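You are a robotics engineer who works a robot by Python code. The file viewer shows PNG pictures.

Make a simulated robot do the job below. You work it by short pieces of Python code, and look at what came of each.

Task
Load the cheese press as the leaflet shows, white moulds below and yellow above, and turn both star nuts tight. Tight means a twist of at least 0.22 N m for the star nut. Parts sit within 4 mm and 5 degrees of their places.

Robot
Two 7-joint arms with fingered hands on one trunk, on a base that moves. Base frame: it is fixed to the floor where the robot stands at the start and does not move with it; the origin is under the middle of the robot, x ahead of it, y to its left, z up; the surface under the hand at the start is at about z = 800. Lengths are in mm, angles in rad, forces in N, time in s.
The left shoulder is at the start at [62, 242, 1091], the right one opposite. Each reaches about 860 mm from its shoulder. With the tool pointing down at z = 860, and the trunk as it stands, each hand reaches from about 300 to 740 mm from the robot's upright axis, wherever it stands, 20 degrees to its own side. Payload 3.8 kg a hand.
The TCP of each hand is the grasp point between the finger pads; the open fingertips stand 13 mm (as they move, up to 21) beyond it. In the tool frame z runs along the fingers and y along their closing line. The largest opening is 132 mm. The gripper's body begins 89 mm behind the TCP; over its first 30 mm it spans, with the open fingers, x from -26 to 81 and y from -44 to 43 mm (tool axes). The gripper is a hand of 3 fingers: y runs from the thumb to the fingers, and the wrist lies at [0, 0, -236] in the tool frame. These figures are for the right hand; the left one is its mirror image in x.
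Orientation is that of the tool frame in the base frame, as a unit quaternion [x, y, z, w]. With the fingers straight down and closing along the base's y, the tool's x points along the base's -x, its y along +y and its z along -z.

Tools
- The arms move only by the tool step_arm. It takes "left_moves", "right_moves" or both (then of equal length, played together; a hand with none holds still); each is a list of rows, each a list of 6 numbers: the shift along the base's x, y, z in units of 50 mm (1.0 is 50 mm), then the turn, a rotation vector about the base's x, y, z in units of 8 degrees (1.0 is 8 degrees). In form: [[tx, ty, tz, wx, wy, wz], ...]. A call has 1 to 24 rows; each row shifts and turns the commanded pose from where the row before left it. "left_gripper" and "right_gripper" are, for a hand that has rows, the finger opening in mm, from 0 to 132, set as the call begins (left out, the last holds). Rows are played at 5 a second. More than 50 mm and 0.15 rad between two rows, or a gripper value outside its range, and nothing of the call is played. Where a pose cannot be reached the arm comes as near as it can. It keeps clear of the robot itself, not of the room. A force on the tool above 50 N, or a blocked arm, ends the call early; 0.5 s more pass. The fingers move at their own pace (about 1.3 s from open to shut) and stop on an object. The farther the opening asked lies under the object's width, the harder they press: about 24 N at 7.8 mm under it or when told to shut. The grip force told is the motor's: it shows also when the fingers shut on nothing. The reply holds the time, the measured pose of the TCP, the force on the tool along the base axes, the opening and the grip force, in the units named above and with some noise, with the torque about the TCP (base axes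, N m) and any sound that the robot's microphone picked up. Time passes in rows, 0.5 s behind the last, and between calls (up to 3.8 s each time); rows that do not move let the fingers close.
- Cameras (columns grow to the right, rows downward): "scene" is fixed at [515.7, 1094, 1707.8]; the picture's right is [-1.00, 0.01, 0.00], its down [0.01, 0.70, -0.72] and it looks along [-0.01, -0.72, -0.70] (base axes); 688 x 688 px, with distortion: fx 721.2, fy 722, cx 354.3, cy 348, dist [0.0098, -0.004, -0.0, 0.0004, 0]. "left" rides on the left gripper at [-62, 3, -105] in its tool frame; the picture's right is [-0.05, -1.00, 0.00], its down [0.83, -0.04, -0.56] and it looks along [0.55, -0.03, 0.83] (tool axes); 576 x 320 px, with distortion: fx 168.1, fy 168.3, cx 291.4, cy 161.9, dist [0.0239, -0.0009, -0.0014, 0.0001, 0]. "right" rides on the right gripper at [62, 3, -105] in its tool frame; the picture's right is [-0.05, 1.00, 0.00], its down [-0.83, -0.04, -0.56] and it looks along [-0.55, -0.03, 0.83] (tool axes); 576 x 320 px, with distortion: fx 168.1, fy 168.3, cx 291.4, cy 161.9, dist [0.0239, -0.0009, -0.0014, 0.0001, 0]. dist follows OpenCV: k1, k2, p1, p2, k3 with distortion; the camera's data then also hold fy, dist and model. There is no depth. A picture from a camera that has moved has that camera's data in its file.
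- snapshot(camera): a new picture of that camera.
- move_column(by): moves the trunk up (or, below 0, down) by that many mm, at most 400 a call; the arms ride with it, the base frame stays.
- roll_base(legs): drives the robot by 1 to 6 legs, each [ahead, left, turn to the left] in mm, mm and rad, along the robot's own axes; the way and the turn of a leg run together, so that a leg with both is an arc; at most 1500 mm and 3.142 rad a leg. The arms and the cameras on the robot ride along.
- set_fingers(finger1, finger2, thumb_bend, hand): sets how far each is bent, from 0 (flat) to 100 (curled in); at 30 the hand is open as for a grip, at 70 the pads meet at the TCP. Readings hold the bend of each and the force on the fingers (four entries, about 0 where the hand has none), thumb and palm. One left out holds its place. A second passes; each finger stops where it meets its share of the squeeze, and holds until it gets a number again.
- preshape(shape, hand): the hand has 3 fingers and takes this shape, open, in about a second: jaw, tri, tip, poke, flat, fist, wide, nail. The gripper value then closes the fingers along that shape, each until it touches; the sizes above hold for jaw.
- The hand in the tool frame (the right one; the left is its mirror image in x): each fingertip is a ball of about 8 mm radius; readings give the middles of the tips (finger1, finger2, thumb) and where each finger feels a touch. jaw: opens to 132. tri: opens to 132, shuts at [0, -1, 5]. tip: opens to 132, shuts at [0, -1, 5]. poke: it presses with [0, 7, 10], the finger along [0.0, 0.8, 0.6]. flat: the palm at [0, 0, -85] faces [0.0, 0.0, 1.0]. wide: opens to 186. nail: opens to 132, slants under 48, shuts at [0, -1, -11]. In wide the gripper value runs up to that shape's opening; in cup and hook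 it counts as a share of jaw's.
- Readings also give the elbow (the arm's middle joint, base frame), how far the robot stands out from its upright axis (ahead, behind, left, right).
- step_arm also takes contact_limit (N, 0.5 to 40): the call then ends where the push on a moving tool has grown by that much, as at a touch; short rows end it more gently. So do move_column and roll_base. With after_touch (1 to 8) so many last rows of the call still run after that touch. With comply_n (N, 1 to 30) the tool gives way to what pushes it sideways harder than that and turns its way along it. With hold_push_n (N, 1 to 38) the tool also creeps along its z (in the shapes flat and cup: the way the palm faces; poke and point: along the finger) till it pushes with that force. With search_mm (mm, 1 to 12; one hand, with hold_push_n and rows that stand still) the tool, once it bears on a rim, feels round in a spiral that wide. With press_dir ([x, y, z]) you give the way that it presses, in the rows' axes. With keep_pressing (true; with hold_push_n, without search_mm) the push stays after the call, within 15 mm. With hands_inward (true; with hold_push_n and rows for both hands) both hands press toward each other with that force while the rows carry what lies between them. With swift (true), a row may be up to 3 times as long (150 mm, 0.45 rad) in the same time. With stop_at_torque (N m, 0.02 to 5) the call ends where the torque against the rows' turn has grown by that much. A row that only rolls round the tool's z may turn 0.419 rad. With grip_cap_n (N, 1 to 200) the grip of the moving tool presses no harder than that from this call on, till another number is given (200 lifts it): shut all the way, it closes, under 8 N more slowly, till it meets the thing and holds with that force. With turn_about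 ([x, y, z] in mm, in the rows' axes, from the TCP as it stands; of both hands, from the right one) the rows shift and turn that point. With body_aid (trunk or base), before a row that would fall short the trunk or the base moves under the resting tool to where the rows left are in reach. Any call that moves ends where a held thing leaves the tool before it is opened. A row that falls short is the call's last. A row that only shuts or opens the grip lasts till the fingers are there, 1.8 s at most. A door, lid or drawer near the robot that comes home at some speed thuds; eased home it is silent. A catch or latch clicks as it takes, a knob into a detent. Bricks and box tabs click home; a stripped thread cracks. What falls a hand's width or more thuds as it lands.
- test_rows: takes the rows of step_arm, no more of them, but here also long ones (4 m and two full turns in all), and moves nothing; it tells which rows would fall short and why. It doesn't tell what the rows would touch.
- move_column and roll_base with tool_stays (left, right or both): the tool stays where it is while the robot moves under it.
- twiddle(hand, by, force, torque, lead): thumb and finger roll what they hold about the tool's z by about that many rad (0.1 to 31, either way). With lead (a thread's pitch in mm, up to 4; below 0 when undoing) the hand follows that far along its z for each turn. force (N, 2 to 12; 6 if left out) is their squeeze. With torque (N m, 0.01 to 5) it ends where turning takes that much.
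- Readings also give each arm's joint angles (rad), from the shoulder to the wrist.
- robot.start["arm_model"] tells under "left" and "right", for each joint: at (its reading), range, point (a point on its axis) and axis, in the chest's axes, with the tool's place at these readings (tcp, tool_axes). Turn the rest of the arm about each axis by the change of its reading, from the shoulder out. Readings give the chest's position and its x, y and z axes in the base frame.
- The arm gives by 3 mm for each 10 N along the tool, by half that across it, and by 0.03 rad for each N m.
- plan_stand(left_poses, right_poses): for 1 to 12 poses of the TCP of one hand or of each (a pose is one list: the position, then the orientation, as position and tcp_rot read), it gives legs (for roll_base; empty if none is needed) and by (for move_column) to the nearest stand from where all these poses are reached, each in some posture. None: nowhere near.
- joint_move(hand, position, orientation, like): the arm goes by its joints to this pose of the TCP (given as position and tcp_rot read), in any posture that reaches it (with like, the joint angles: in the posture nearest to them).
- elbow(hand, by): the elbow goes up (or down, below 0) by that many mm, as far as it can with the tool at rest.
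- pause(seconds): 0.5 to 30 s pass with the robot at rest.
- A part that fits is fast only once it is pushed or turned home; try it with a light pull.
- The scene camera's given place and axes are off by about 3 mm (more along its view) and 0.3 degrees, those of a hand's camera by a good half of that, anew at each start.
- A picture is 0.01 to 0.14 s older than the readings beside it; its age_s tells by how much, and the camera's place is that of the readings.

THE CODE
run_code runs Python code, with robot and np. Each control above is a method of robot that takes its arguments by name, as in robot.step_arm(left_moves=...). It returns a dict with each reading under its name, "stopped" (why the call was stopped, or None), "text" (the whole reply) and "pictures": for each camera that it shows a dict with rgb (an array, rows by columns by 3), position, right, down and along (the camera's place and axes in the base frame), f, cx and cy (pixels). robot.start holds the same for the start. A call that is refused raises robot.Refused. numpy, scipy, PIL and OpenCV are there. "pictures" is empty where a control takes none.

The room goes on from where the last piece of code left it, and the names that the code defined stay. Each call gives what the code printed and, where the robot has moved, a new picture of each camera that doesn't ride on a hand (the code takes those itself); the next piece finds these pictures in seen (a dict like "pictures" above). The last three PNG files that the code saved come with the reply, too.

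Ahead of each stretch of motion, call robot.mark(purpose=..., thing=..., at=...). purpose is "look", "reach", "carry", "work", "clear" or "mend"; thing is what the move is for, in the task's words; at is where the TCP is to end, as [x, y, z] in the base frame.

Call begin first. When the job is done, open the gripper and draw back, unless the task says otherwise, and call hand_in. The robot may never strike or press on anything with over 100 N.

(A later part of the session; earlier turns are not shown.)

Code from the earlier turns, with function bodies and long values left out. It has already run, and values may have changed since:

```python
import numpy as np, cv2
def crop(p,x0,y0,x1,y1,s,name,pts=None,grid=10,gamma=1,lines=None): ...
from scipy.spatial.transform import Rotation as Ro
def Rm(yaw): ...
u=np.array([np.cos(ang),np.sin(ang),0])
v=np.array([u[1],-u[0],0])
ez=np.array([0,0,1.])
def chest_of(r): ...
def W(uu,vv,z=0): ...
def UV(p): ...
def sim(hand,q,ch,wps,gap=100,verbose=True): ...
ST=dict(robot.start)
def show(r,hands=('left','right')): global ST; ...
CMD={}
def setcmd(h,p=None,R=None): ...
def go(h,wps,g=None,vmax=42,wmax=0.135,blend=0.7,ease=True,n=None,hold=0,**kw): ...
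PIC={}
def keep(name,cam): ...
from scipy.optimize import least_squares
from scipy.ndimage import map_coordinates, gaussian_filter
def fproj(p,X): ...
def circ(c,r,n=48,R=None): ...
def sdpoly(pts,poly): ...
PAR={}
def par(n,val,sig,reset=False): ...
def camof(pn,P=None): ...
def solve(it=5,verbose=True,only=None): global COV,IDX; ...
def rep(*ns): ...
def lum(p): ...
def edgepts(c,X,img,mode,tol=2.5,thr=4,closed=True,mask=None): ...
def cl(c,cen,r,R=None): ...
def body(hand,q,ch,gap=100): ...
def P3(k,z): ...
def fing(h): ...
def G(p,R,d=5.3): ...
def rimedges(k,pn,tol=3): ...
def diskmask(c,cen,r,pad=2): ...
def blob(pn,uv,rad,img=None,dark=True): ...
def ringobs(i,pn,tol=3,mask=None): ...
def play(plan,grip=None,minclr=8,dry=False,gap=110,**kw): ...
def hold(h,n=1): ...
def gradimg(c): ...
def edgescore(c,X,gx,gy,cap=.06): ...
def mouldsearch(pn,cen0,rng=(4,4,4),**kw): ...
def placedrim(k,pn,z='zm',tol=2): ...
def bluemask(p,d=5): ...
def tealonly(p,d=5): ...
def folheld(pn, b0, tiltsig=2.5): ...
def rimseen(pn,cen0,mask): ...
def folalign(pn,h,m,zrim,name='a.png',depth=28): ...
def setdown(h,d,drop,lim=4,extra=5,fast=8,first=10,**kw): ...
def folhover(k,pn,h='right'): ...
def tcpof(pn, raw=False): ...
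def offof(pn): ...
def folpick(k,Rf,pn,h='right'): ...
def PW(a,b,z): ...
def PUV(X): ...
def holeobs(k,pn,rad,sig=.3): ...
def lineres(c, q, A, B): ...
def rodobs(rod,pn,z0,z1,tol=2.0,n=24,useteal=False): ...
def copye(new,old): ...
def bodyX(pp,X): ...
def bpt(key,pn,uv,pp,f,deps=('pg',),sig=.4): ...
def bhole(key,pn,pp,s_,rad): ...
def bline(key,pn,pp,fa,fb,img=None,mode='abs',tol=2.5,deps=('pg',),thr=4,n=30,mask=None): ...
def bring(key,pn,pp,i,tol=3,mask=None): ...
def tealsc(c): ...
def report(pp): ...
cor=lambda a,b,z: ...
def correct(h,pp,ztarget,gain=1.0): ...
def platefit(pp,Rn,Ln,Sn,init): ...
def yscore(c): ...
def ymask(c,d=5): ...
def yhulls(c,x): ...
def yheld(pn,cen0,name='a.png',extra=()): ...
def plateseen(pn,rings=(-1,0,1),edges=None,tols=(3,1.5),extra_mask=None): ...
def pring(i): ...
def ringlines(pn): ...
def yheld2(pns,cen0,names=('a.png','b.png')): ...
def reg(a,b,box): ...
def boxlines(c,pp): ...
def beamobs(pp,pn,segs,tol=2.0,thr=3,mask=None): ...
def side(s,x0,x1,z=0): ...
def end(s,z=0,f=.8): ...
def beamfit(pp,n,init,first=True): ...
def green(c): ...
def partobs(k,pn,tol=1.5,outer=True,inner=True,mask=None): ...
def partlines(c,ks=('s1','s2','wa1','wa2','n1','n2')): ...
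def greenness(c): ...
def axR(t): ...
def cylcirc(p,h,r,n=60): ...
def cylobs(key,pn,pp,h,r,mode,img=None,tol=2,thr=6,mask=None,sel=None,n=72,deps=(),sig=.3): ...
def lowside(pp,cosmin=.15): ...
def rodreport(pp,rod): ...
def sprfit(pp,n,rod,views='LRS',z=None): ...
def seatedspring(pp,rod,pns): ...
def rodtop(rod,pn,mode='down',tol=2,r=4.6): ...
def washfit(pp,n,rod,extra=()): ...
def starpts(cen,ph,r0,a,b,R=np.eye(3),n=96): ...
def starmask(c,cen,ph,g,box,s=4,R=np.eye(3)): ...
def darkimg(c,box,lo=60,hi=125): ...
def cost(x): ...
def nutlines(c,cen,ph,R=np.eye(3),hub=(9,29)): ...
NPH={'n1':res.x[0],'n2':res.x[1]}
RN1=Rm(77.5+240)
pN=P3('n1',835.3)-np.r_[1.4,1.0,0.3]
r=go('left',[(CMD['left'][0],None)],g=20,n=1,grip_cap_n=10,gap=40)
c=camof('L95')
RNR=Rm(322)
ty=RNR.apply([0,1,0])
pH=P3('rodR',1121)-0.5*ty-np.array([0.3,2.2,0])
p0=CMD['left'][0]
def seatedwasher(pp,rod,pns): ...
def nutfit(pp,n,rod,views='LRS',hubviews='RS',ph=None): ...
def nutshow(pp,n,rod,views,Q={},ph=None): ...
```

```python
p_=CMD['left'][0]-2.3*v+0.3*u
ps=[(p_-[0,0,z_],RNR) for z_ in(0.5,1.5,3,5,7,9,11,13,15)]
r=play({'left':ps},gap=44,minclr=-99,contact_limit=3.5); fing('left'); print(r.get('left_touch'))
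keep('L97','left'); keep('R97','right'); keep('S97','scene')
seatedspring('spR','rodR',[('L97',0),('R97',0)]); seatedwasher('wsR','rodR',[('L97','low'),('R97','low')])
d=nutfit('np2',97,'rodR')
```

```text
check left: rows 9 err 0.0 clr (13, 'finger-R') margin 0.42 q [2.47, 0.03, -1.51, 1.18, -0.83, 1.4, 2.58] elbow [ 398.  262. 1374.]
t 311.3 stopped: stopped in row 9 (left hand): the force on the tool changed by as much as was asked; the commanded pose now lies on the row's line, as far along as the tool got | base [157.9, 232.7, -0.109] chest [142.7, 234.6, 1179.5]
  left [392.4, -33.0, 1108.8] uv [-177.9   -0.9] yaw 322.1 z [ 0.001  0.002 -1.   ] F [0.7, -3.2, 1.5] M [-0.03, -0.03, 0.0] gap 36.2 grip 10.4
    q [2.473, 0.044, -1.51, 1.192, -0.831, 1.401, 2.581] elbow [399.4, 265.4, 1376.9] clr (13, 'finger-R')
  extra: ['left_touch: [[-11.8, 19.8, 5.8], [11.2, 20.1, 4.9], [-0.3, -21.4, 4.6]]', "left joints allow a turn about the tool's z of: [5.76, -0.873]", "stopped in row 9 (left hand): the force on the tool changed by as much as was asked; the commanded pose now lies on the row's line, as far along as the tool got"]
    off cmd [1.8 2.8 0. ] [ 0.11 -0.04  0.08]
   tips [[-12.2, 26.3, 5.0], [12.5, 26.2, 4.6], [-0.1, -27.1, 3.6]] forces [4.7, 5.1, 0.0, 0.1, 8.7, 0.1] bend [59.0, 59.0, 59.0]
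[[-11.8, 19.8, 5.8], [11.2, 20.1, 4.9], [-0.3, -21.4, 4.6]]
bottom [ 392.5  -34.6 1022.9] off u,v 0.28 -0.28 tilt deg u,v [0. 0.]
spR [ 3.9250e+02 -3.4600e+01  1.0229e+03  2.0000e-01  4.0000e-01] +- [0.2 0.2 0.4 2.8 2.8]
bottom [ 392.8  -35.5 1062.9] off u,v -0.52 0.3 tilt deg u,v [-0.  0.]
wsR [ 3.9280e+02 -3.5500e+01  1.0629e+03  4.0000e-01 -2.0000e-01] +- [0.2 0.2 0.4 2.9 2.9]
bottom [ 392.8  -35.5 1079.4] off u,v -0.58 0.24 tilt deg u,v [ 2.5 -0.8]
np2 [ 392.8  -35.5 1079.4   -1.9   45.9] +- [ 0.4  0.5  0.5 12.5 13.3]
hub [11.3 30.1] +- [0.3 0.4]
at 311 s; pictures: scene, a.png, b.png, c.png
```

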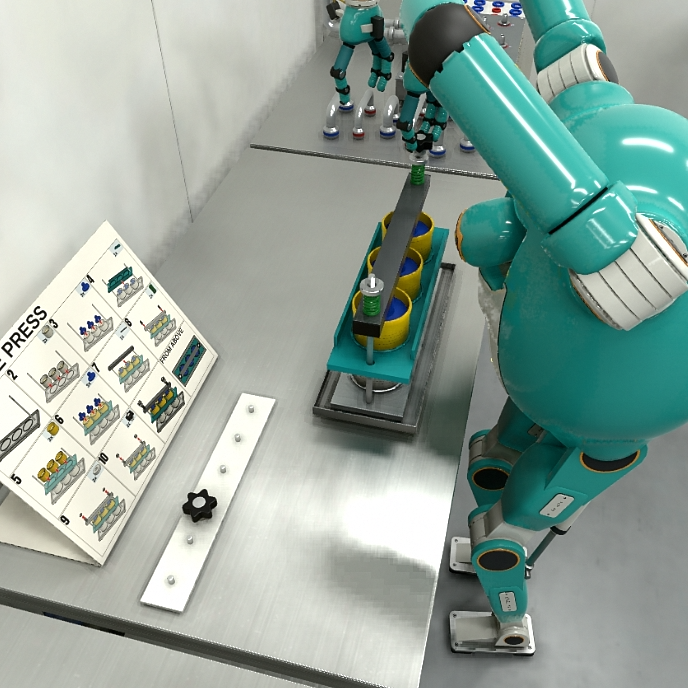

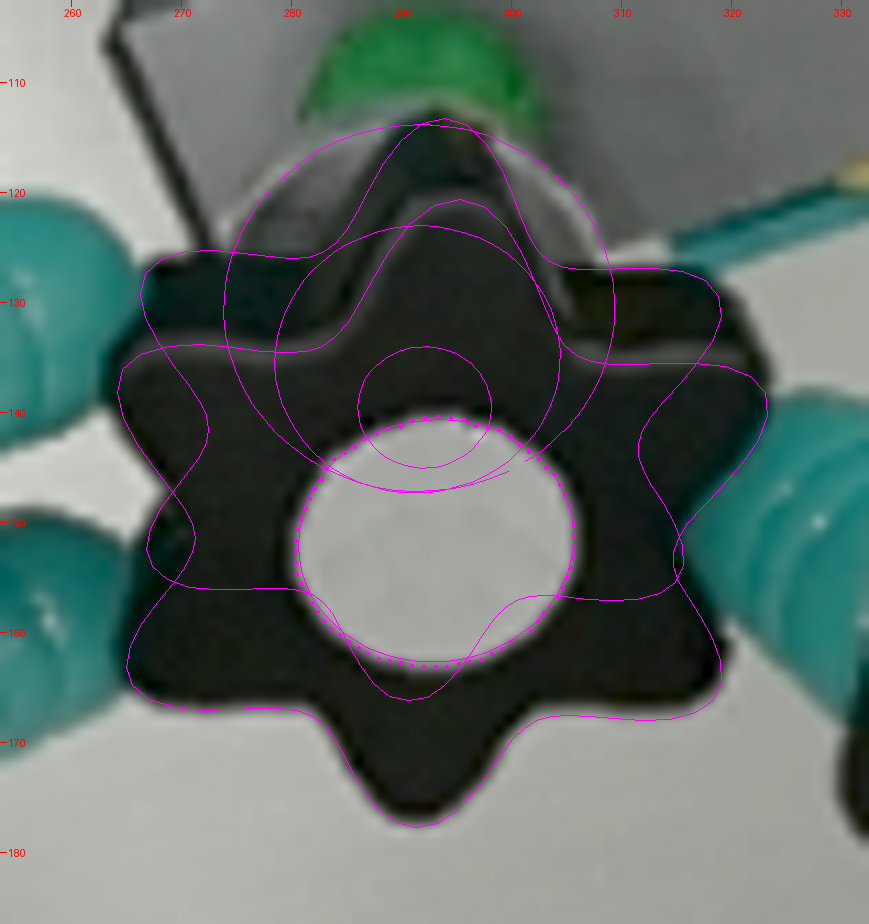

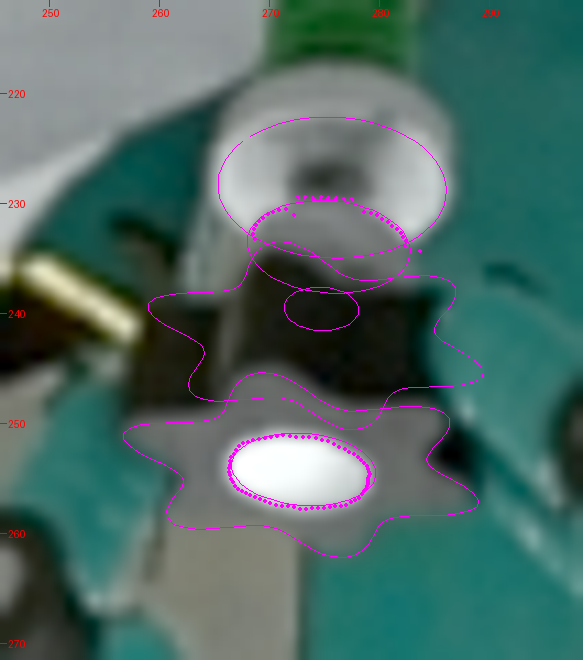

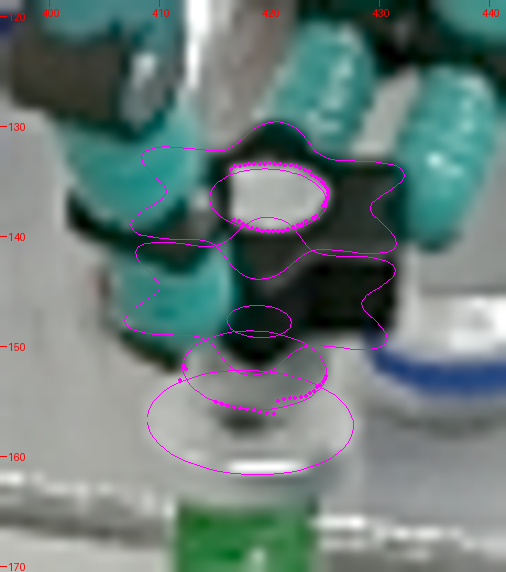

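```python
print('c_left',PAR['c_left'].round(1), 'c_right',PAR['c_right'].round(1))
def intool(X,pn):
    R=Ro.from_quat(PIC[pn]['st'][PIC[pn]['cam']+'_tcp_rot']); return R.inv().apply(np.array(X)-tcpof(pn))
for pp,pn in(('np1','L96'),('np2','L97')):
    p=PAR[pp]; print(pn,'tcp',tcpof(pn).round(1),PIC[pn]['st']['left_position'],[intool(p[:3]+axR(p[3:5])@[0,0,h_],pn).round(1).tolist() for h_ in(0,22,30)])
print('pick',intool(P3('n1',838.2),'L95').round(1), PAR['rodR'], CMD['left'][0])
for pp,pn in(('sp1','L70'),('sp2','L76')):
    p=PAR[pp]; print(pn,[intool(p[:3]+axR(p[3:5])@[0,0,h_],pn).round(1).tolist() for h_ in(0,30)])
for pp,pn in(('wp1','L83'),('wp3','L91')):
    p=PAR[pp]; print(pn,[intool(p[:3]+axR(p[3:5])@[0,0,h_],pn).round(1).tolist() for h_ in(7,)])
t=robot.test_rows(left_moves=[[0,0,0,0,0,-3.0]]*13); print(t if isinstance(t,str) else t.get('text'))
```

```text
c_left [-1.2  0.5  1.2  0.4  3.1 -1.3] c_right [ 1.   1.3 -1.5 -0.2  3.   1. ]
L96 tcp [ 394.8  -35.8 1121.8] [394.3, -35.0, 1121.3] [[0.0, 0.1, 30.0], [-0.1, -0.7, 8.0], [-0.1, -1.0, -0.0]]
L97 tcp [ 392.2  -34.7 1109.3] [392.4, -33.0, 1108.8] [[1.0, 0.4, 29.9], [0.4, -0.4, 7.9], [0.1, -0.7, -0.0]]
pick [-1.   0.6 -2.7] [392.7135437  -34.91453761] [ 390.5785773   -35.76656406 1108.8       ]
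L70 [[-0.3, 1.8, 36.5], [-0.6, 1.9, 6.5]]
L76 [[0.2, 1.9, 35.9], [1.0, 2.4, 5.9]]
L83 [[-1.1, -0.6, -9.9]]
L91 [[-0.4, 0.7, -9.8]]
every row is in reach
left fingertips at the last pose, as now bent (base frame): [[384.0, -61.0, 1104.0], [408.0, -57.0, 1103.0], [387.0, -7.0, 1105.0]]
at 311 s; pictures: scene
```

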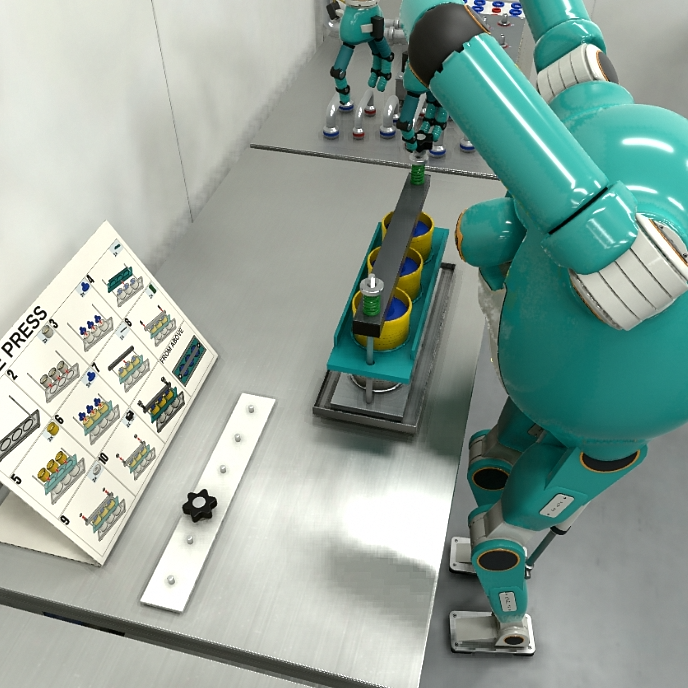

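```python
robot.mark(purpose='work',thing='star nut on right rod',at=[float(x) for x in P3('rodR',1100)])
r=show(robot.step_arm(left_moves=[[0.3/50,-1.1/50,0,0,0,0]]+[[0]*6]*4,hold_push_n=4),('left',)); fing('left'); print(r.get('left_touch'))
CMD['left']=(CMD['left'][0]+[0.3,-1.1,0],CMD['left'][1])
keep('R98','right'); keep('L98','left'); crop(PIC['R98'],245,205,305,275,12,'b.png',gamma=.7)
def capz(pn,rod,z0,tol=(3,1.5)):
    # cap centre on the rod's axis from one side view: its height and sideways offset
    c=camof(pn); X=P3(rod,z0); uv=fproj(c,X)[0]
    for t in tol:
        q=edgepts(c,circ(X,PAR['ng'][1],48),lum(c),'down',t,12)
        side=np.cross(X-c['position'],ez); side/=np.linalg.norm(side)
        f=lambda x:sdpoly(q,fproj(c,circ(X+x[0]*side+x[1]*ez,PAR['ng'][1]+x[2],72)))
        x=least_squares(f,[0,0,0],loss='soft_l1',f_scale=.3).x; X=X+x[0]*side+x[1]*ez
    return round(float(X[2]),2),round(float((X-P3(rod,0))@side),2),len(q)
from scipy.optimize import least_squares
for pn in('R97','R98'):
    if pn=='R98': copye('R97','R98') if False else None
    print(pn,capz(pn,'rodR',1109))
```

```text
t 312.5 stopped: None | base [157.9, 232.7, -0.109] chest [142.6, 234.8, 1179.6]
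  left [392.3, -33.7, 1106.9] uv [-178.6   -0.8] yaw 322.1 z [ 0.003  0.003 -1.   ] F [0.1, -1.0, 2.9] M [0.16, -0.11, 0.02] gap 36.2 grip 10.4
    q [2.475, 0.037, -1.511, 1.183, -0.831, 1.405, 2.578] elbow [399.6, 260.6, 1374.5] clr (12, 'finger-R')
  extra: ['left_mean force: [0.42, -1.57, 2.57]', 'left_touch: [[-10.8, 20.7, 6.3], [10.9, 20.9, 6.0], [0.2, -20.8, 6.0]]', 'right_mean force: [0.22, 0.12, 0.03]', "left joints allow a turn about the tool's z of: [5.76, -0.873]"]
   tips [[-12.0, 27.6, 6.8], [11.4, 26.5, 4.3], [0.5, -25.7, 3.9]] forces [5.1, 5.0, 0.0, 0.1, 11.4, 0.0] bend [58.0, 59.0, 59.0]
[[-10.8, 20.7, 6.3], [10.9, 20.9, 6.0], [0.2, -20.8, 6.0]]
R97 (1109.63, 1.04, 48)
R98 (1108.55, -0.23, 48)
at 313 s; pictures: scene, b.png
```

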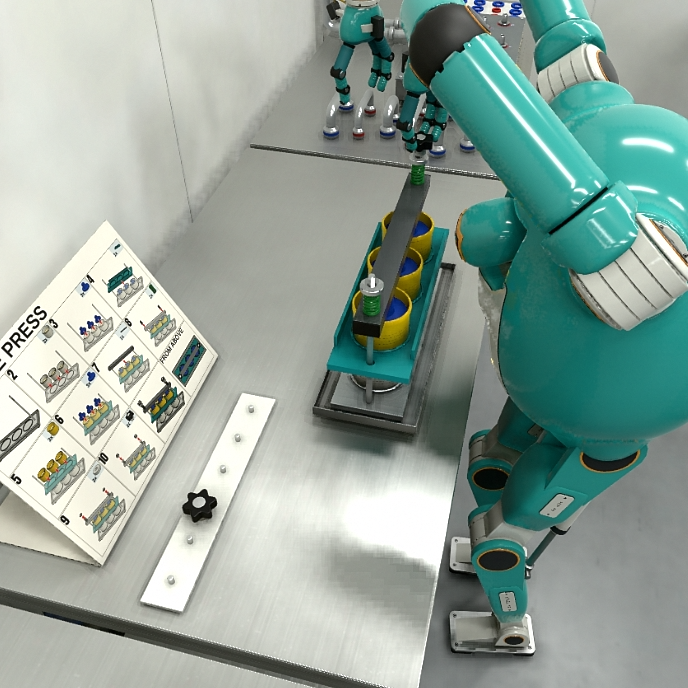

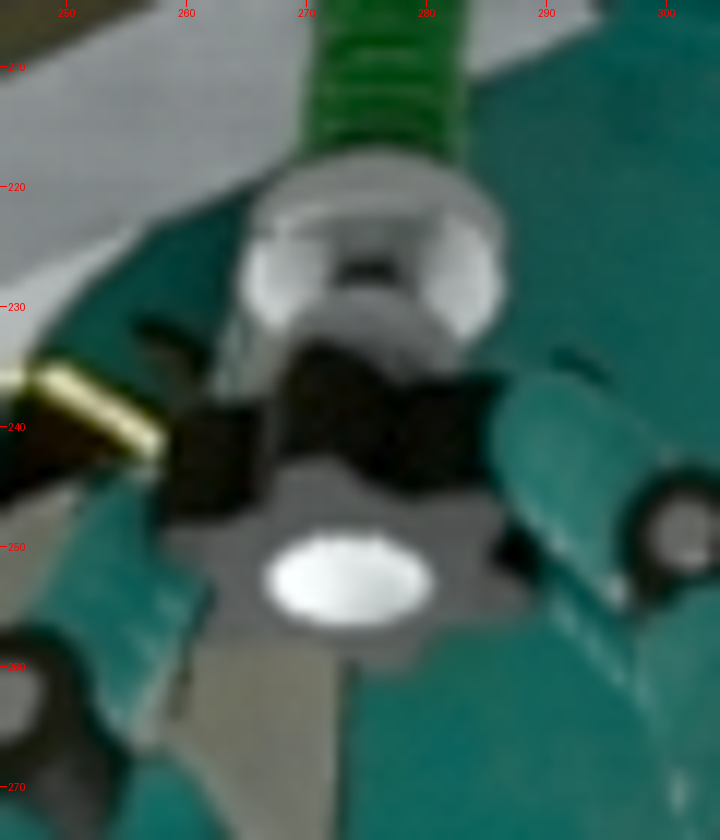

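```python
def yawof(h):
    M=Ro.from_quat(ST[h+'_tcp_rot']).as_matrix(); return np.degrees(np.arctan2(M[1,0],M[0,0]))%360
def rollrows(deg,step=23.5):
    n=int(np.ceil(abs(deg)/step+.8)); w=np.ones(n)
    if n>=3: w[0]=w[-1]=.6
    return [[0,0,0,0,0,float(deg*x/w.sum()/8)] for x in w]
rows=rollrows(-300,19)+[[0]*6]*2
r=show(robot.step_arm(left_moves=rows,hold_push_n=3.5,stop_at_torque=0.15),('left',)); fing('left'); print(r.get('left_touch'))
keep('R99','right'); keep('L99','left'); keep('S99','scene'); crop(PIC['R99'],245,205,305,275,12,'b.png',gamma=.7); crop(PIC['L99'],230,90,350,210,7,'a.png',gamma=.7); crop(PIC['S99'],380,110,460,190,10,'c.png')
print(capz('R99','rodR',1108))
```

```text
t 316.5 stopped: None | base [157.9, 232.7, -0.109] chest [142.7, 234.7, 1179.6]
  left [392.4, -35.5, 1106.6] uv [-180.3   -0.3] yaw 21.8 z [-0.     0.002 -1.   ] F [0.7, -3.3, 2.8] M [0.14, 0.06, 0.07] gap 36.9 grip 10.0
    q [2.124, -0.072, -1.037, 1.178, -1.382, 1.756, -2.485] elbow [445.6, 252.1, 1283.9] clr (13, 'finger-R')
  extra: ['left_mean force: [0.62, -2.4, 3.66]', 'left_touch: [[-10.8, 21.7, 5.4], [10.7, 21.1, 6.0], [0.6, -21.3, 6.0]]', 'right_mean force: [0.01, -0.32, -0.1]', "left joints allow a turn about the tool's z of: [0.524, -6.109]"]
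   tips [[-12.4, 27.0, 4.8], [11.4, 26.5, 4.3], [0.5, -25.7, 3.9]] forces [5.9, 5.8, 0.1, 0.0, 11.4, 0.0] bend [58.0, 59.0, 59.0]
[[-10.8, 21.7, 5.4], [10.7, 21.1, 6.0], [0.6, -21.3, 6.0]]
(-31818.2, -7808.35, 5)
at 317 s; pictures: scene, b.png, a.png, c.png
```

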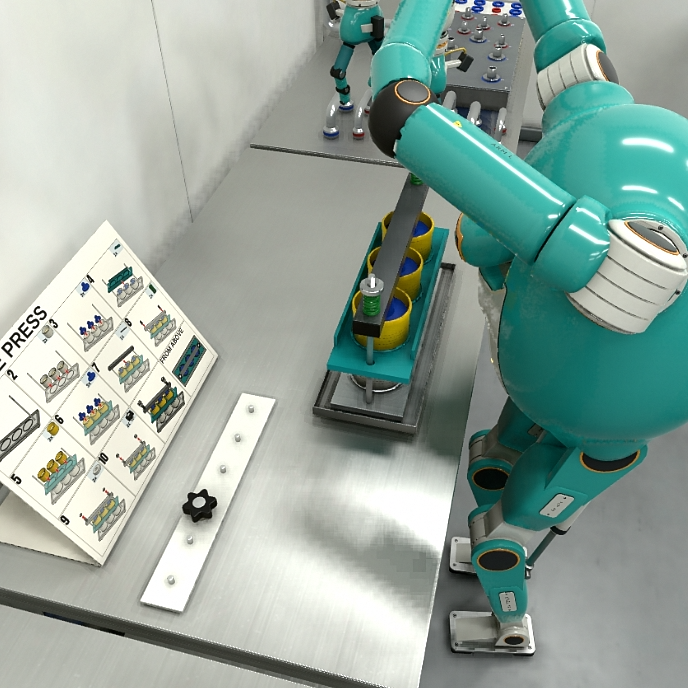

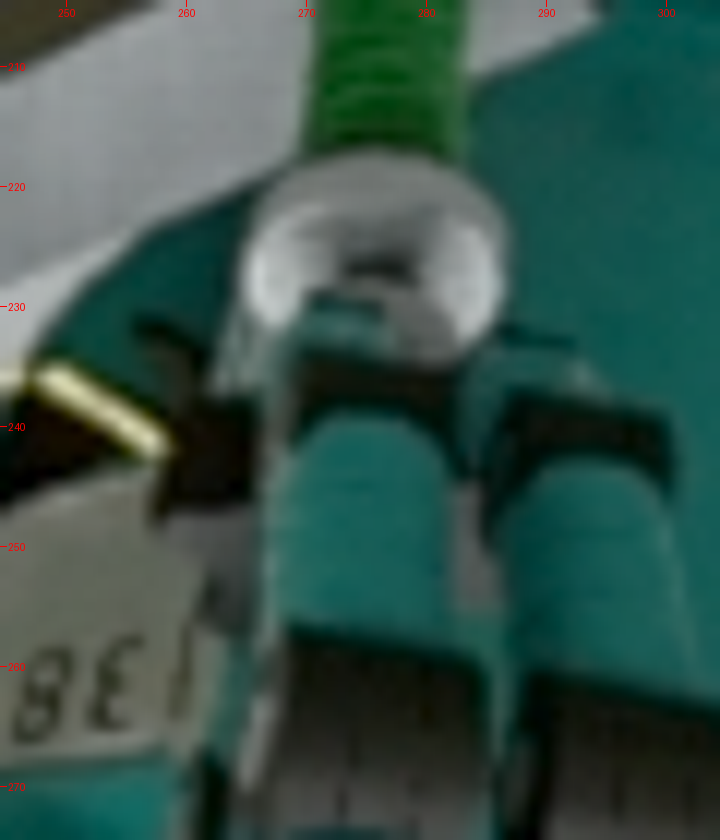

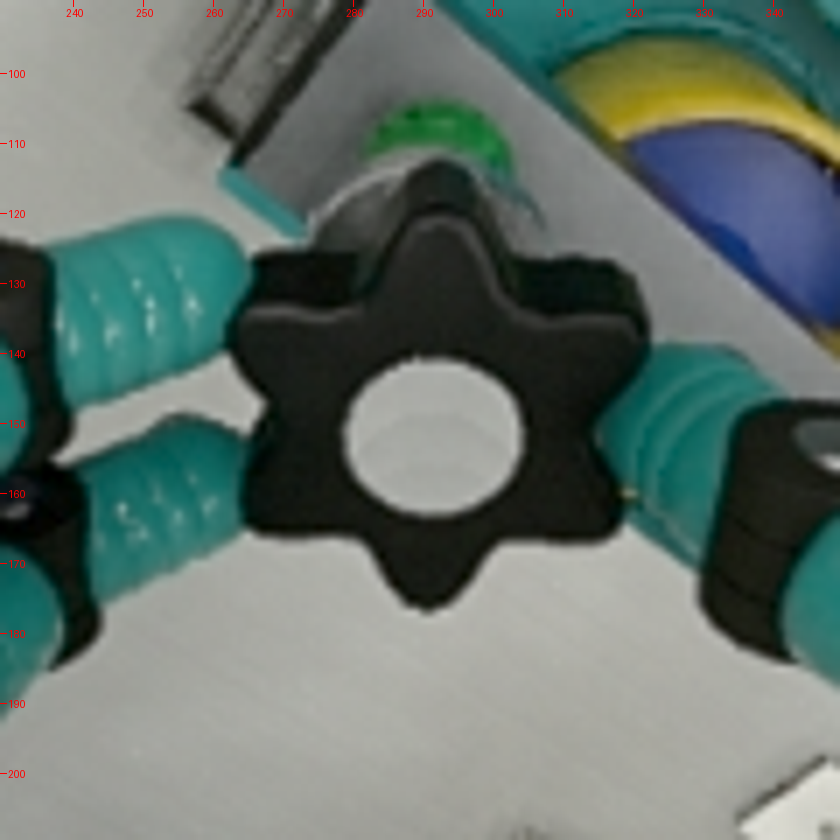

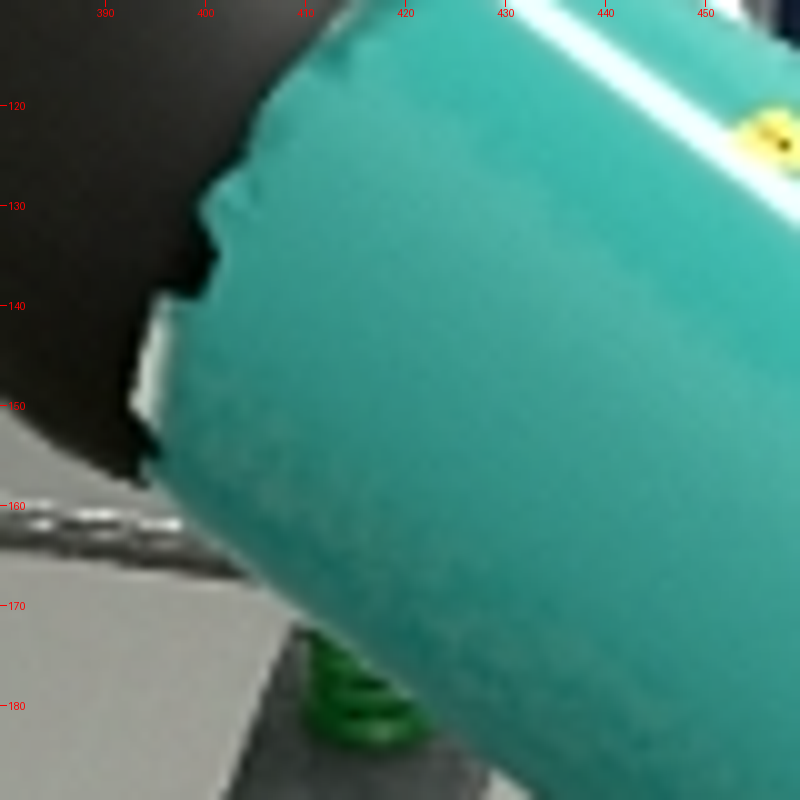

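```python
r=show(robot.step_arm(left_moves=[[0,-0.5/50,1.4/50,0,0,0],[0,0,1.2/50,0,0,0],[0]*6,[0]*6,[0]*6]),('left',)); fing('left')
keep('R100','right'); keep('L100','left')
def regist(a,b,box):
    x0,y0,x1,y1=box; A=lum(PIC[a]); B=lum(PIC[b]); yy,xx=np.mgrid[y0:y1,x0:x1]
    f=lambda x:(x[2]*map_coordinates(B,[yy+x[1],xx+x[0]],order=3)+x[3]-A[y0:y1,x0:x1]).ravel()
    return least_squares(f,[0,0,1,0],loss='soft_l1',f_scale=4).x[:2].round(2)
for a,b in(('R98','R99'),('R99','R100')): print(a,b,'nut',regist(a,b,(256,234,266,251)),'washer',regist(a,b,(262,212,290,222)))
crop(PIC['R100'],245,205,305,275,12,'b.png',gamma=.7)
```

```text
t 317.6 stopped: None | base [157.9, 232.7, -0.109] chest [142.8, 234.8, 1179.5]
  left [392.5, -35.8, 1107.1] uv [-1.806e+02 -1.000e-01] yaw 22.0 z [-0.001  0.006 -1.   ] F [0.0, 0.2, -1.7] M [0.11, 0.06, 0.01] gap 36.9 grip 9.9
    q [2.128, -0.075, -1.038, 1.173, -1.381, 1.758, -2.485] elbow [443.6, 252.4, 1284.3] clr (13, 'finger-R')
  extra: ['left_mean force: [0.44, -0.57, -1.31]', 'left_touch: [[-10.2, 21.4, 4.6], [10.6, 21.6, 4.8], [0.0, -21.5, 6.4]]', 'right_mean force: [0.16, 0.33, 0.17]', "left joints allow a turn about the tool's z of: [0.524, -6.109]"]
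   tips [[-12.4, 27.0, 4.8], [11.9, 25.3, 4.8], [0.5, -25.7, 3.9]] forces [4.6, 4.7, 0.1, 0.0, 10.0, 0.0] bend [59.0, 59.0, 59.0]
R98 R99 nut [ 0.   -0.16] washer [0.05 0.11]
R99 R100 nut [-0.06 -0.09] washer [ 0.09 -0.14]
at 318 s; pictures: scene, b.png
```

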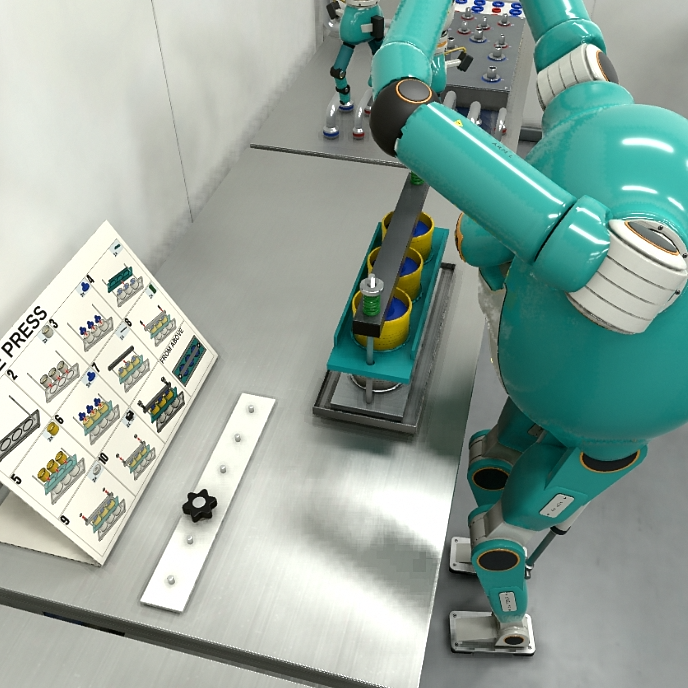

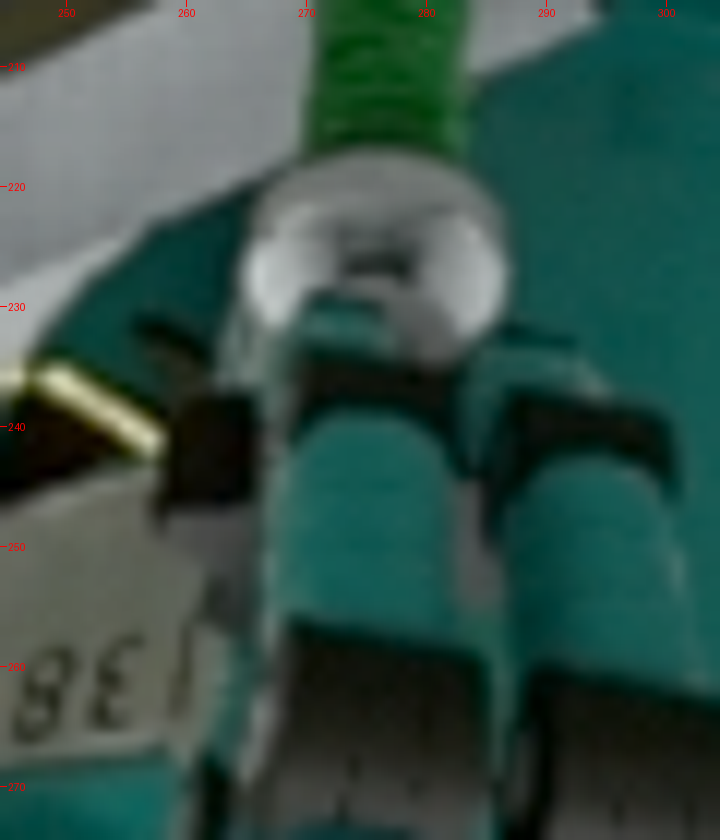

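```python
CMD['left']=(np.r_[CMD['left'][0][0],CMD['left'][0][1]-.5,1107.5],Rm(22))
def unwind(hands,deg,shift,gap=58):
    a={}
    for h in hands:
        s=np.array(shift[h],float)
        a[h+'_moves']=[[0]*6,[float(x) for x in np.r_[s/50,0,0,0]]]+rollrows(deg); a[h+'_gripper']=gap
    r=robot.step_arm(**a)
    for h in hands: CMD[h]=(CMD[h][0]+shift[h],Ro.from_euler('z',deg,degrees=True)*CMD[h][1])
    return show(r,hands)
r=unwind(('left',),300,{'left':[0,0,-3]})
keep('R101','right'); keep('L101','left'); keep('S101','scene')
print(capz('R101','rodR',1108)); print('washer',regist('R98','R101',(262,212,290,222)),'cap',regist('R98','R101',(265,247,282,259)))
crop(PIC['R101'],245,205,305,275,12,'b.png',gamma=.7); crop(PIC['L101'],230,90,350,210,7,'a.png',gamma=.7)
```

```text
t 322.1 stopped: None | base [157.9, 232.7, -0.109] chest [142.6, 234.9, 1179.6]
  left [392.5, -34.4, 1105.2] uv [-179.2   -0.4] yaw 322.4 z [ 0.001  0.002 -1.   ] F [0.4, 0.0, 0.5] M [0.01, 0.02, 0.0] gap 57.5 grip 0.0
    q [2.461, 0.037, -1.503, 1.187, -0.846, 1.405, 2.59] elbow [403.4, 262.5, 1372.0] clr (22, 'finger-R')
  extra: ["left joints allow a turn about the tool's z of: [5.76, -0.873]"]
(1107.42, -0.24, 48)
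washer [ 0.09 -0.11] cap [ 0.11 -0.93]
at 322 s; pictures: scene, b.png, a.png
```

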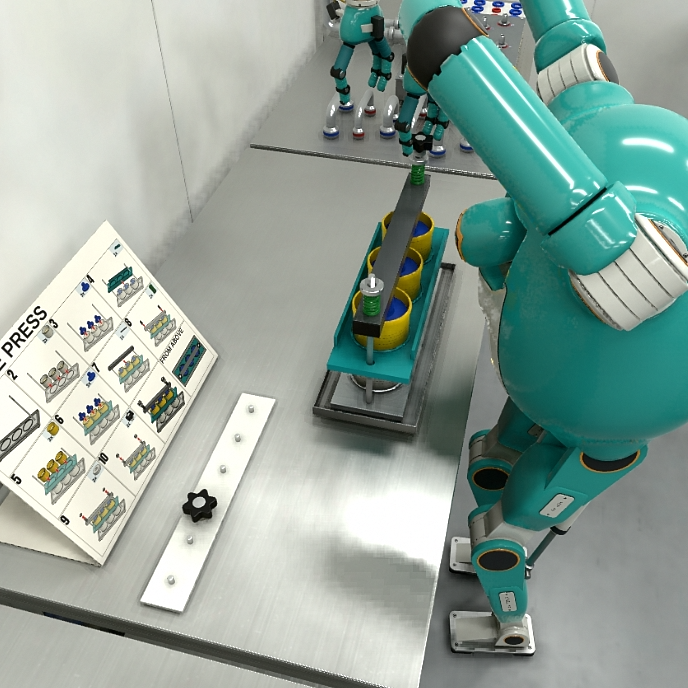

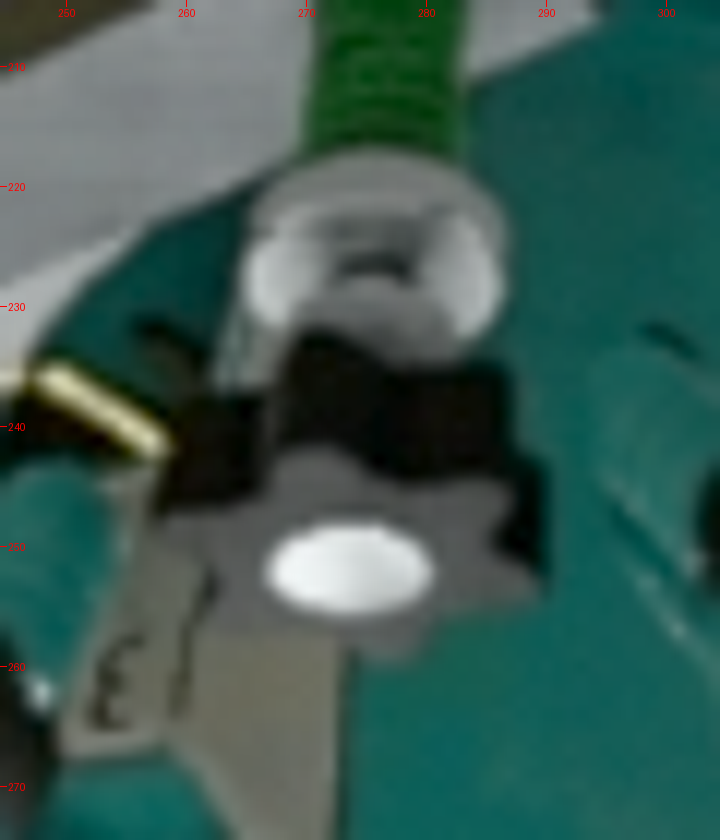

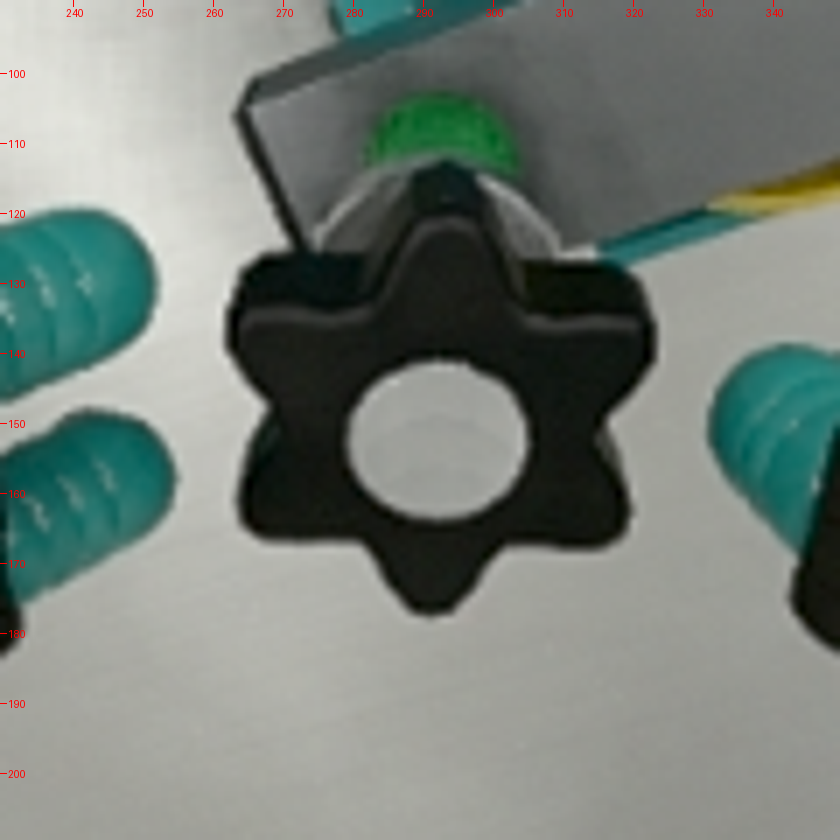

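```python
ch=chest_of(ST); qR=np.array(ST['right_joint angles']); qL=np.array(ST['left_joint angles'])
print('right')
q=sim('right',qR,ch,[('h',P3('rodR',1145),Rm(22.4)),('d',P3('rodR',1102),Rm(22.4))]+[('y%d'%y,P3('rodR',1102),Rm(y)) for y in(82.4,142.4,202.4,262.4,322.4,352.4)],58)
print('left')
q=sim('left',qL,ch,[('up',P3('rodR',1150),Rm(322)),('v',W(100,120,1150),Rm(320)),('v',W(400,180,950),Rm(316.5)),('g',P3('n2',835),Rm(316.5)),('up',P3('n2',900),Rm(316.5)),('v',W(300,100,1130),Rm(325)),('h',P3('rodL',1122),Rm(330)),('d',P3('rodL',1106),Rm(330))]+[('y%d'%y,P3('rodL',1104),Rm(y)) for y in(270,210,150,90,30)],58)
```

```text
right
h        err   0.0 clr (32, 'finger-R') q [2.63, 1.62, -1.94, 2.34, 2.24, -1.53, 2.17] elbow [ 211. -272. 1375.]
d        err   0.0 clr (21, 'finger-R') q [2.56, 1.62, -1.99, 2.43, 2.13, -1.42, 2.21] elbow [ 217. -276. 1367.]
y82      err   0.0 clr (21, 'finger-R') q [2.48, 1.63, -1.9, 2.43, 2.13, -1.44, 1.17] elbow [ 221. -279. 1361.]
y142     err   0.0 clr (22, 'finger-R') q [2.41, 1.64, -1.81, 2.43, 2.13, -1.46, 0.14] elbow [ 223. -281. 1355.]
y202     err   0.0 clr (21, 'finger-R') q [2.34, 1.64, -1.73, 2.43, 2.13, -1.48, -0.9] elbow [ 226. -283. 1350.]
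y262     err   0.0 clr (21, 'finger-R') q [2.27, 1.64, -1.65, 2.43, 2.12, -1.5, -1.93] elbow [ 229. -285. 1344.]
y322     err   0.0 clr (21, 'finger-R') q [2.2, 1.64, -1.57, 2.43, 2.12, -1.51, -2.97] elbow [ 231. -287. 1339.]
y352     err  28.4 clr (7, 'finger-R') q [1.3, 1.22, -0.38, 2.46, 2.1, -2.01, -3.0] elbow [ 338. -275. 1204.]
left
up       err   0.0 clr (32, 'finger-R') q [2.51, 0.05, -1.46, 1.1, -0.81, 1.5, 2.54] elbow [ 390.  264. 1386.]
v        err   0.0 clr (39, 'finger-R') q [2.25, 0.75, -1.59, 1.54, -0.97, 1.52, 2.17] elbow [ 476.  486. 1384.]
v        err   0.0 clr (95, 'finger-L') q [1.78, 1.16, -1.77, 1.45, -1.26, 1.26, 1.49] elbow [ 473.  639. 1269.]
g        err   0.0 clr (226, 'finger-L') q [1.57, 1.05, -1.81, 1.28, -1.3, 1.07, 1.39] elbow [ 489.  630. 1207.]
up       err   0.0 clr (234, 'upper-L') q [1.68, 1.13, -1.79, 1.35, -1.27, 1.18, 1.4] elbow [ 479.  640. 1241.]
v        err   0.0 clr (106, 'finger-L') q [2.16, 1.26, -1.67, 1.78, -1.07, 1.55, 1.97] elbow [ 429.  642. 1359.]
h        err   0.0 clr (12, 'finger-L') q [2.3, 1.15, -1.61, 2.15, -0.97, 1.4, 2.52] elbow [ 430.  605. 1393.]
d        err   0.0 clr (22, 'finger-L') q [2.28, 1.14, -1.63, 2.17, -1.0, 1.36, 2.54] elbow [ 434.  604. 1388.]
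y270     err   0.0 clr (22, 'finger-L') q [2.14, 1.14, -1.47, 2.17, -1.05, 1.45, 1.54] elbow [ 450.  609. 1362.]
y210     err   0.0 clr (22, 'finger-L') q [2.02, 1.12, -1.32, 2.17, -1.09, 1.53, 0.54] elbow [ 463.  611. 1338.]
y150     err   0.0 clr (22, 'finger-L') q [1.9, 1.09, -1.18, 2.17, -1.13, 1.62, -0.46] elbow [ 475.  610. 1313.]
y90      err   0.0 clr (22, 'finger-L') q [1.8, 1.05, -1.04, 2.17, -1.16, 1.71, -1.47] elbow [ 487.  607. 1287.]
y30      err   0.0 clr (22, 'finger-L') q [1.7, 0.99, -0.91, 2.16, -1.2, 1.81, -2.47] elbow [ 497.  600. 1260.]
at 322 s; pictures: none, as the robot has not moved
```

```python
RN2=Rm(316.5); setcmd('left',CMD['left'][0],Rm(322))
robot.mark(purpose='reach',thing='star nut',at=[float(x) for x in P3('n2',835)])
pN=P3('n2',868)-np.array([1.2,1.8,0.5])
go('left',[(CMD['left'][0]+[0,0,52],Rm(322)),(W(-70,70,1160),Rm(321)),(W(200,150,1110),Rm(319)),(W(410,182,950),RN2),(pN+[0,0,22],RN2),(pN,RN2)],g=62,gap=62,minclr=12,hold=1,vmax=46,blend=.6); fing('left')
keep('L102','left'); keep('S102','scene'); keep('R102','right')
for tol in(3,1.5):
    partobs('n2','L102',tol); solve(3,verbose=False)
rep('n2','ng','e_L102'); print(offof('L102'))
c=camof('L102'); crop(c,220,70,360,210,6,'a.png',lines=nutlines(c,P3('n2',PAR['ng'][0]-.5),NPH['n2']),gamma=.6); crop(PIC['R102'],245,195,305,275,12,'b.png',gamma=.7)
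def longrows(h,wps):
    p,R=CMD[h]; rows=[]
    for pt_,Rt in wps:
        rows.append([float(x) for x in np.r_[(np.array(pt_)-p)/50,np.degrees((Rt*R.inv()).as_rotvec())/8]]); p,R=np.array(pt_),Rt
    return rows
t=robot.test_rows(right_moves=longrows('right',[(P3('rodR',1150),Rm(22.4)),(P3('rodR',1092),Rm(22.4))]+[(P3('rodR',1092),Rm(y)) for y in(82.4,142.4,202.4,262.4,292.4,232,172,112,52,-7.6)])); print(t.get('text'))
```

```text
check left: rows 21 err 0.0 clr (34, 'finger-R') margin 0.44 q [1.62, 1.09, -1.8, 1.33, -1.29, 1.12, 1.4] elbow [ 484.  636. 1225.]
t 326.8 stopped: None | base [157.9, 232.7, -0.109] chest [142.5, 234.9, 1179.6]
  left [727.4, 510.9, 869.0] uv [432.8 186.6] yaw 316.3 z [-0.001  0.003 -1.   ] F [-0.6, 0.3, 0.3] M [0.01, -0.02, 0.06] gap 61.3 grip 0.1
    q [1.621, 1.098, -1.792, 1.326, -1.288, 1.131, 1.395] elbow [485.7, 637.7, 1225.4] clr (237, 'upper-L')
  extra: ["left joints allow a turn about the tool's z of: [4.363, -1.571]"]
    off cmd [1.7 3.  1.5] [ 0.15  0.06 -0.19]
   tips [[-11.9, 39.3, 5.1], [12.1, 39.3, 4.6], [0.4, -39.7, 3.9]] forces [0.0, 0.0, 0.0, 0.0, 0.1, 0.0] bend [51.0, 51.0, 51.0]
n2 [726.9 509.6] +- [0.2 0.2]
ng [838.4   9.1] +- [0.5 0. ]
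e_L102 [ 0.9 -0.5 -0.   0.3  0.6  0.1] +- [0.3 0.3 0.7 1.4 1.4 1.5]
[1.12933332 2.57493962 1.83229872]
every row is in reach
right fingertips at the last pose, as now bent (base frame): [[401.0, -75.0, 1086.0], [377.0, -72.0, 1085.0], [400.0, 8.0, 1086.0]]
at 327 s; pictures: scene, a.png, b.png
```

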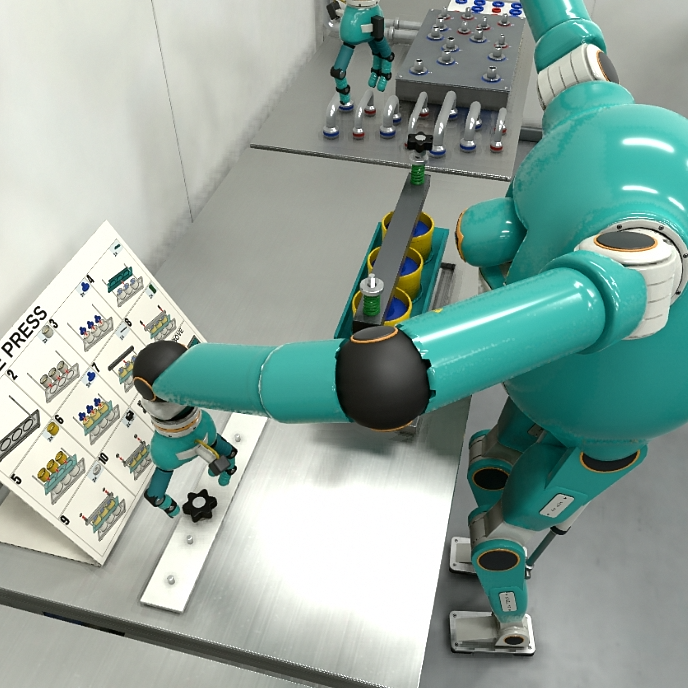

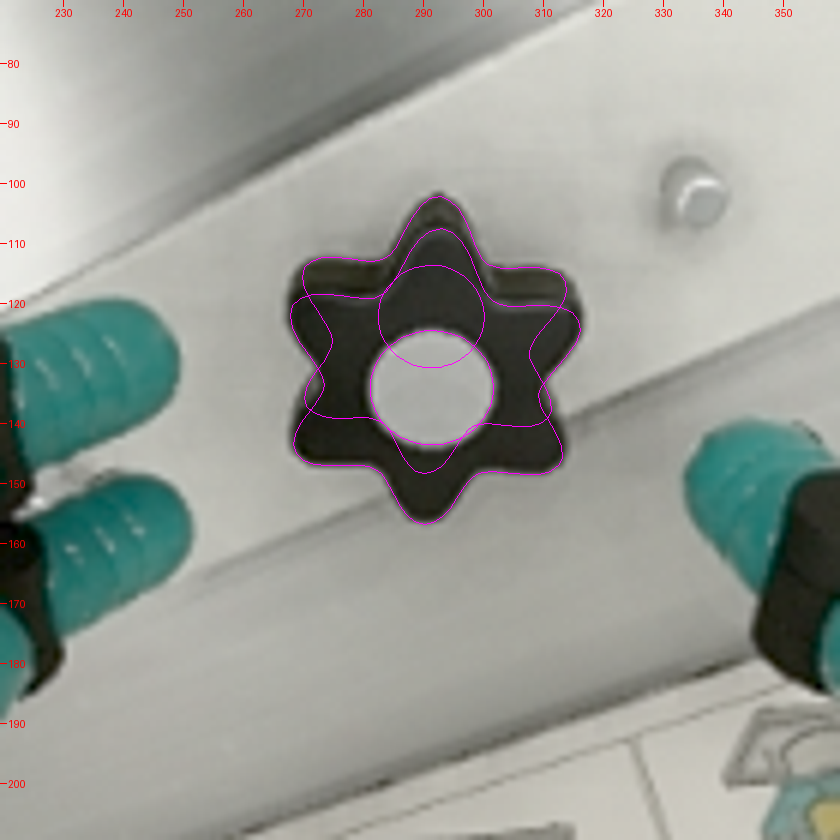

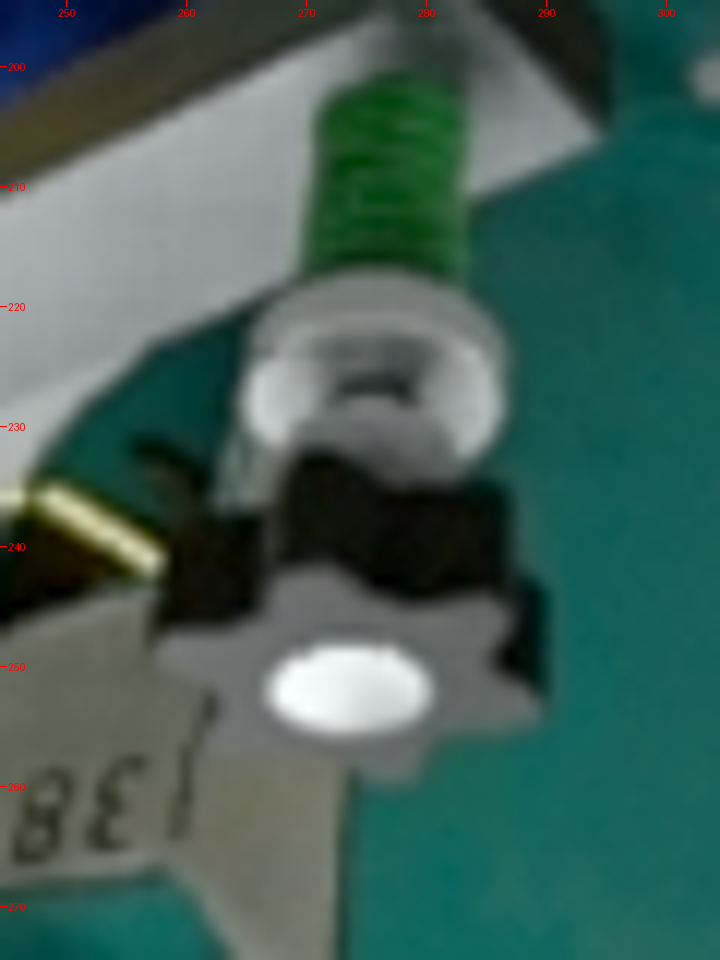

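```python
o=offof('L102'); ty=RN2.apply([0,1,0]); pN=P3('n2',834.6)+0.8*ty-o*[1,.9,.8]
go('left',[(pN,RN2)],vmax=13,gap=62)
r=go('left',[(CMD['left'][0],None)],g=20,n=1,hold=1,grip_cap_n=10,gap=40); fing('left'); print(r.get('left_touch'))
keep('L103','left')
c=camof('L103'); crop(c,220,90,360,210,6,'b.png',lines=nutlines(c,P3('n2',PAR['ng'][0]-.5),NPH['n2']),gamma=.6)
```

```text
check left: rows 4 err 0.0 clr (229, 'upper-L') margin 0.76 q [1.57, 1.05, -1.8, 1.29, -1.31, 1.07, 1.4] elbow [ 489.  630. 1206.]
t 327.8 stopped: None | base [157.9, 232.7, -0.109] chest [142.6, 234.9, 1179.6]
  left [724.9, 510.0, 833.4] uv [431.3 184.4] yaw 316.3 z [-0.001  0.003 -1.   ] F [-0.6, 0.2, 0.0] M [-0.02, -0.02, 0.01] gap 61.3 grip 0.0
    q [1.562, 1.058, -1.796, 1.292, -1.309, 1.075, 1.395] elbow [487.5, 633.8, 1205.9] clr (230, 'upper-L')
  extra: ["left joints allow a turn about the tool's z of: [4.363, -1.571]"]
    off cmd [-0.3  3.3  0.3] [ 0.15  0.06 -0.19]
  check left: rows 2 err 0.0 clr (229, 'upper-L') margin 0.77 q [1.56, 1.05, -1.8, 1.29, -1.31, 1.07, 1.4] elbow [ 489.  630. 1205.]
t 329.0 stopped: None | base [157.9, 232.8, -0.109] chest [142.6, 235.1, 1179.6]
  left [726.3, 510.0, 835.0] uv [431.6 185.7] yaw 316.4 z [-0.     0.004 -1.   ] F [0.4, 2.1, 0.5] M [0.04, -0.07, -0.02] gap 39.1 grip 10.1
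    q [1.562, 1.058, -1.796, 1.29, -1.309, 1.075, 1.395] elbow [487.5, 633.8, 1205.9] clr (230, 'upper-L')
  extra: ['left_mean force: [0.43, 1.02, 0.38]', 'left_touch: [[-10.6, 21.4, 5.6], [11.0, 21.4, 5.1], [0.7, -22.8, 6.1]]', 'right_mean force: [0.0, 0.02, -0.22]', "left joints allow a turn about the tool's z of: [4.363, -1.571]"]
    off cmd [1.1 3.3 1.9] [ 0.26  0.02 -0.08]
   tips [[-11.9, 27.2, 4.6], [12.5, 27.1, 5.2], [0.0, -28.6, 3.9]] forces [3.8, 3.3, 0.0, 0.1, 9.3, 0.0] bend [59.0, 59.0, 58.0]
[[-10.6, 21.4, 5.6], [11.0, 21.4, 5.1], [0.7, -22.8, 6.1]]
at 329 s; pictures: scene, b.png
```

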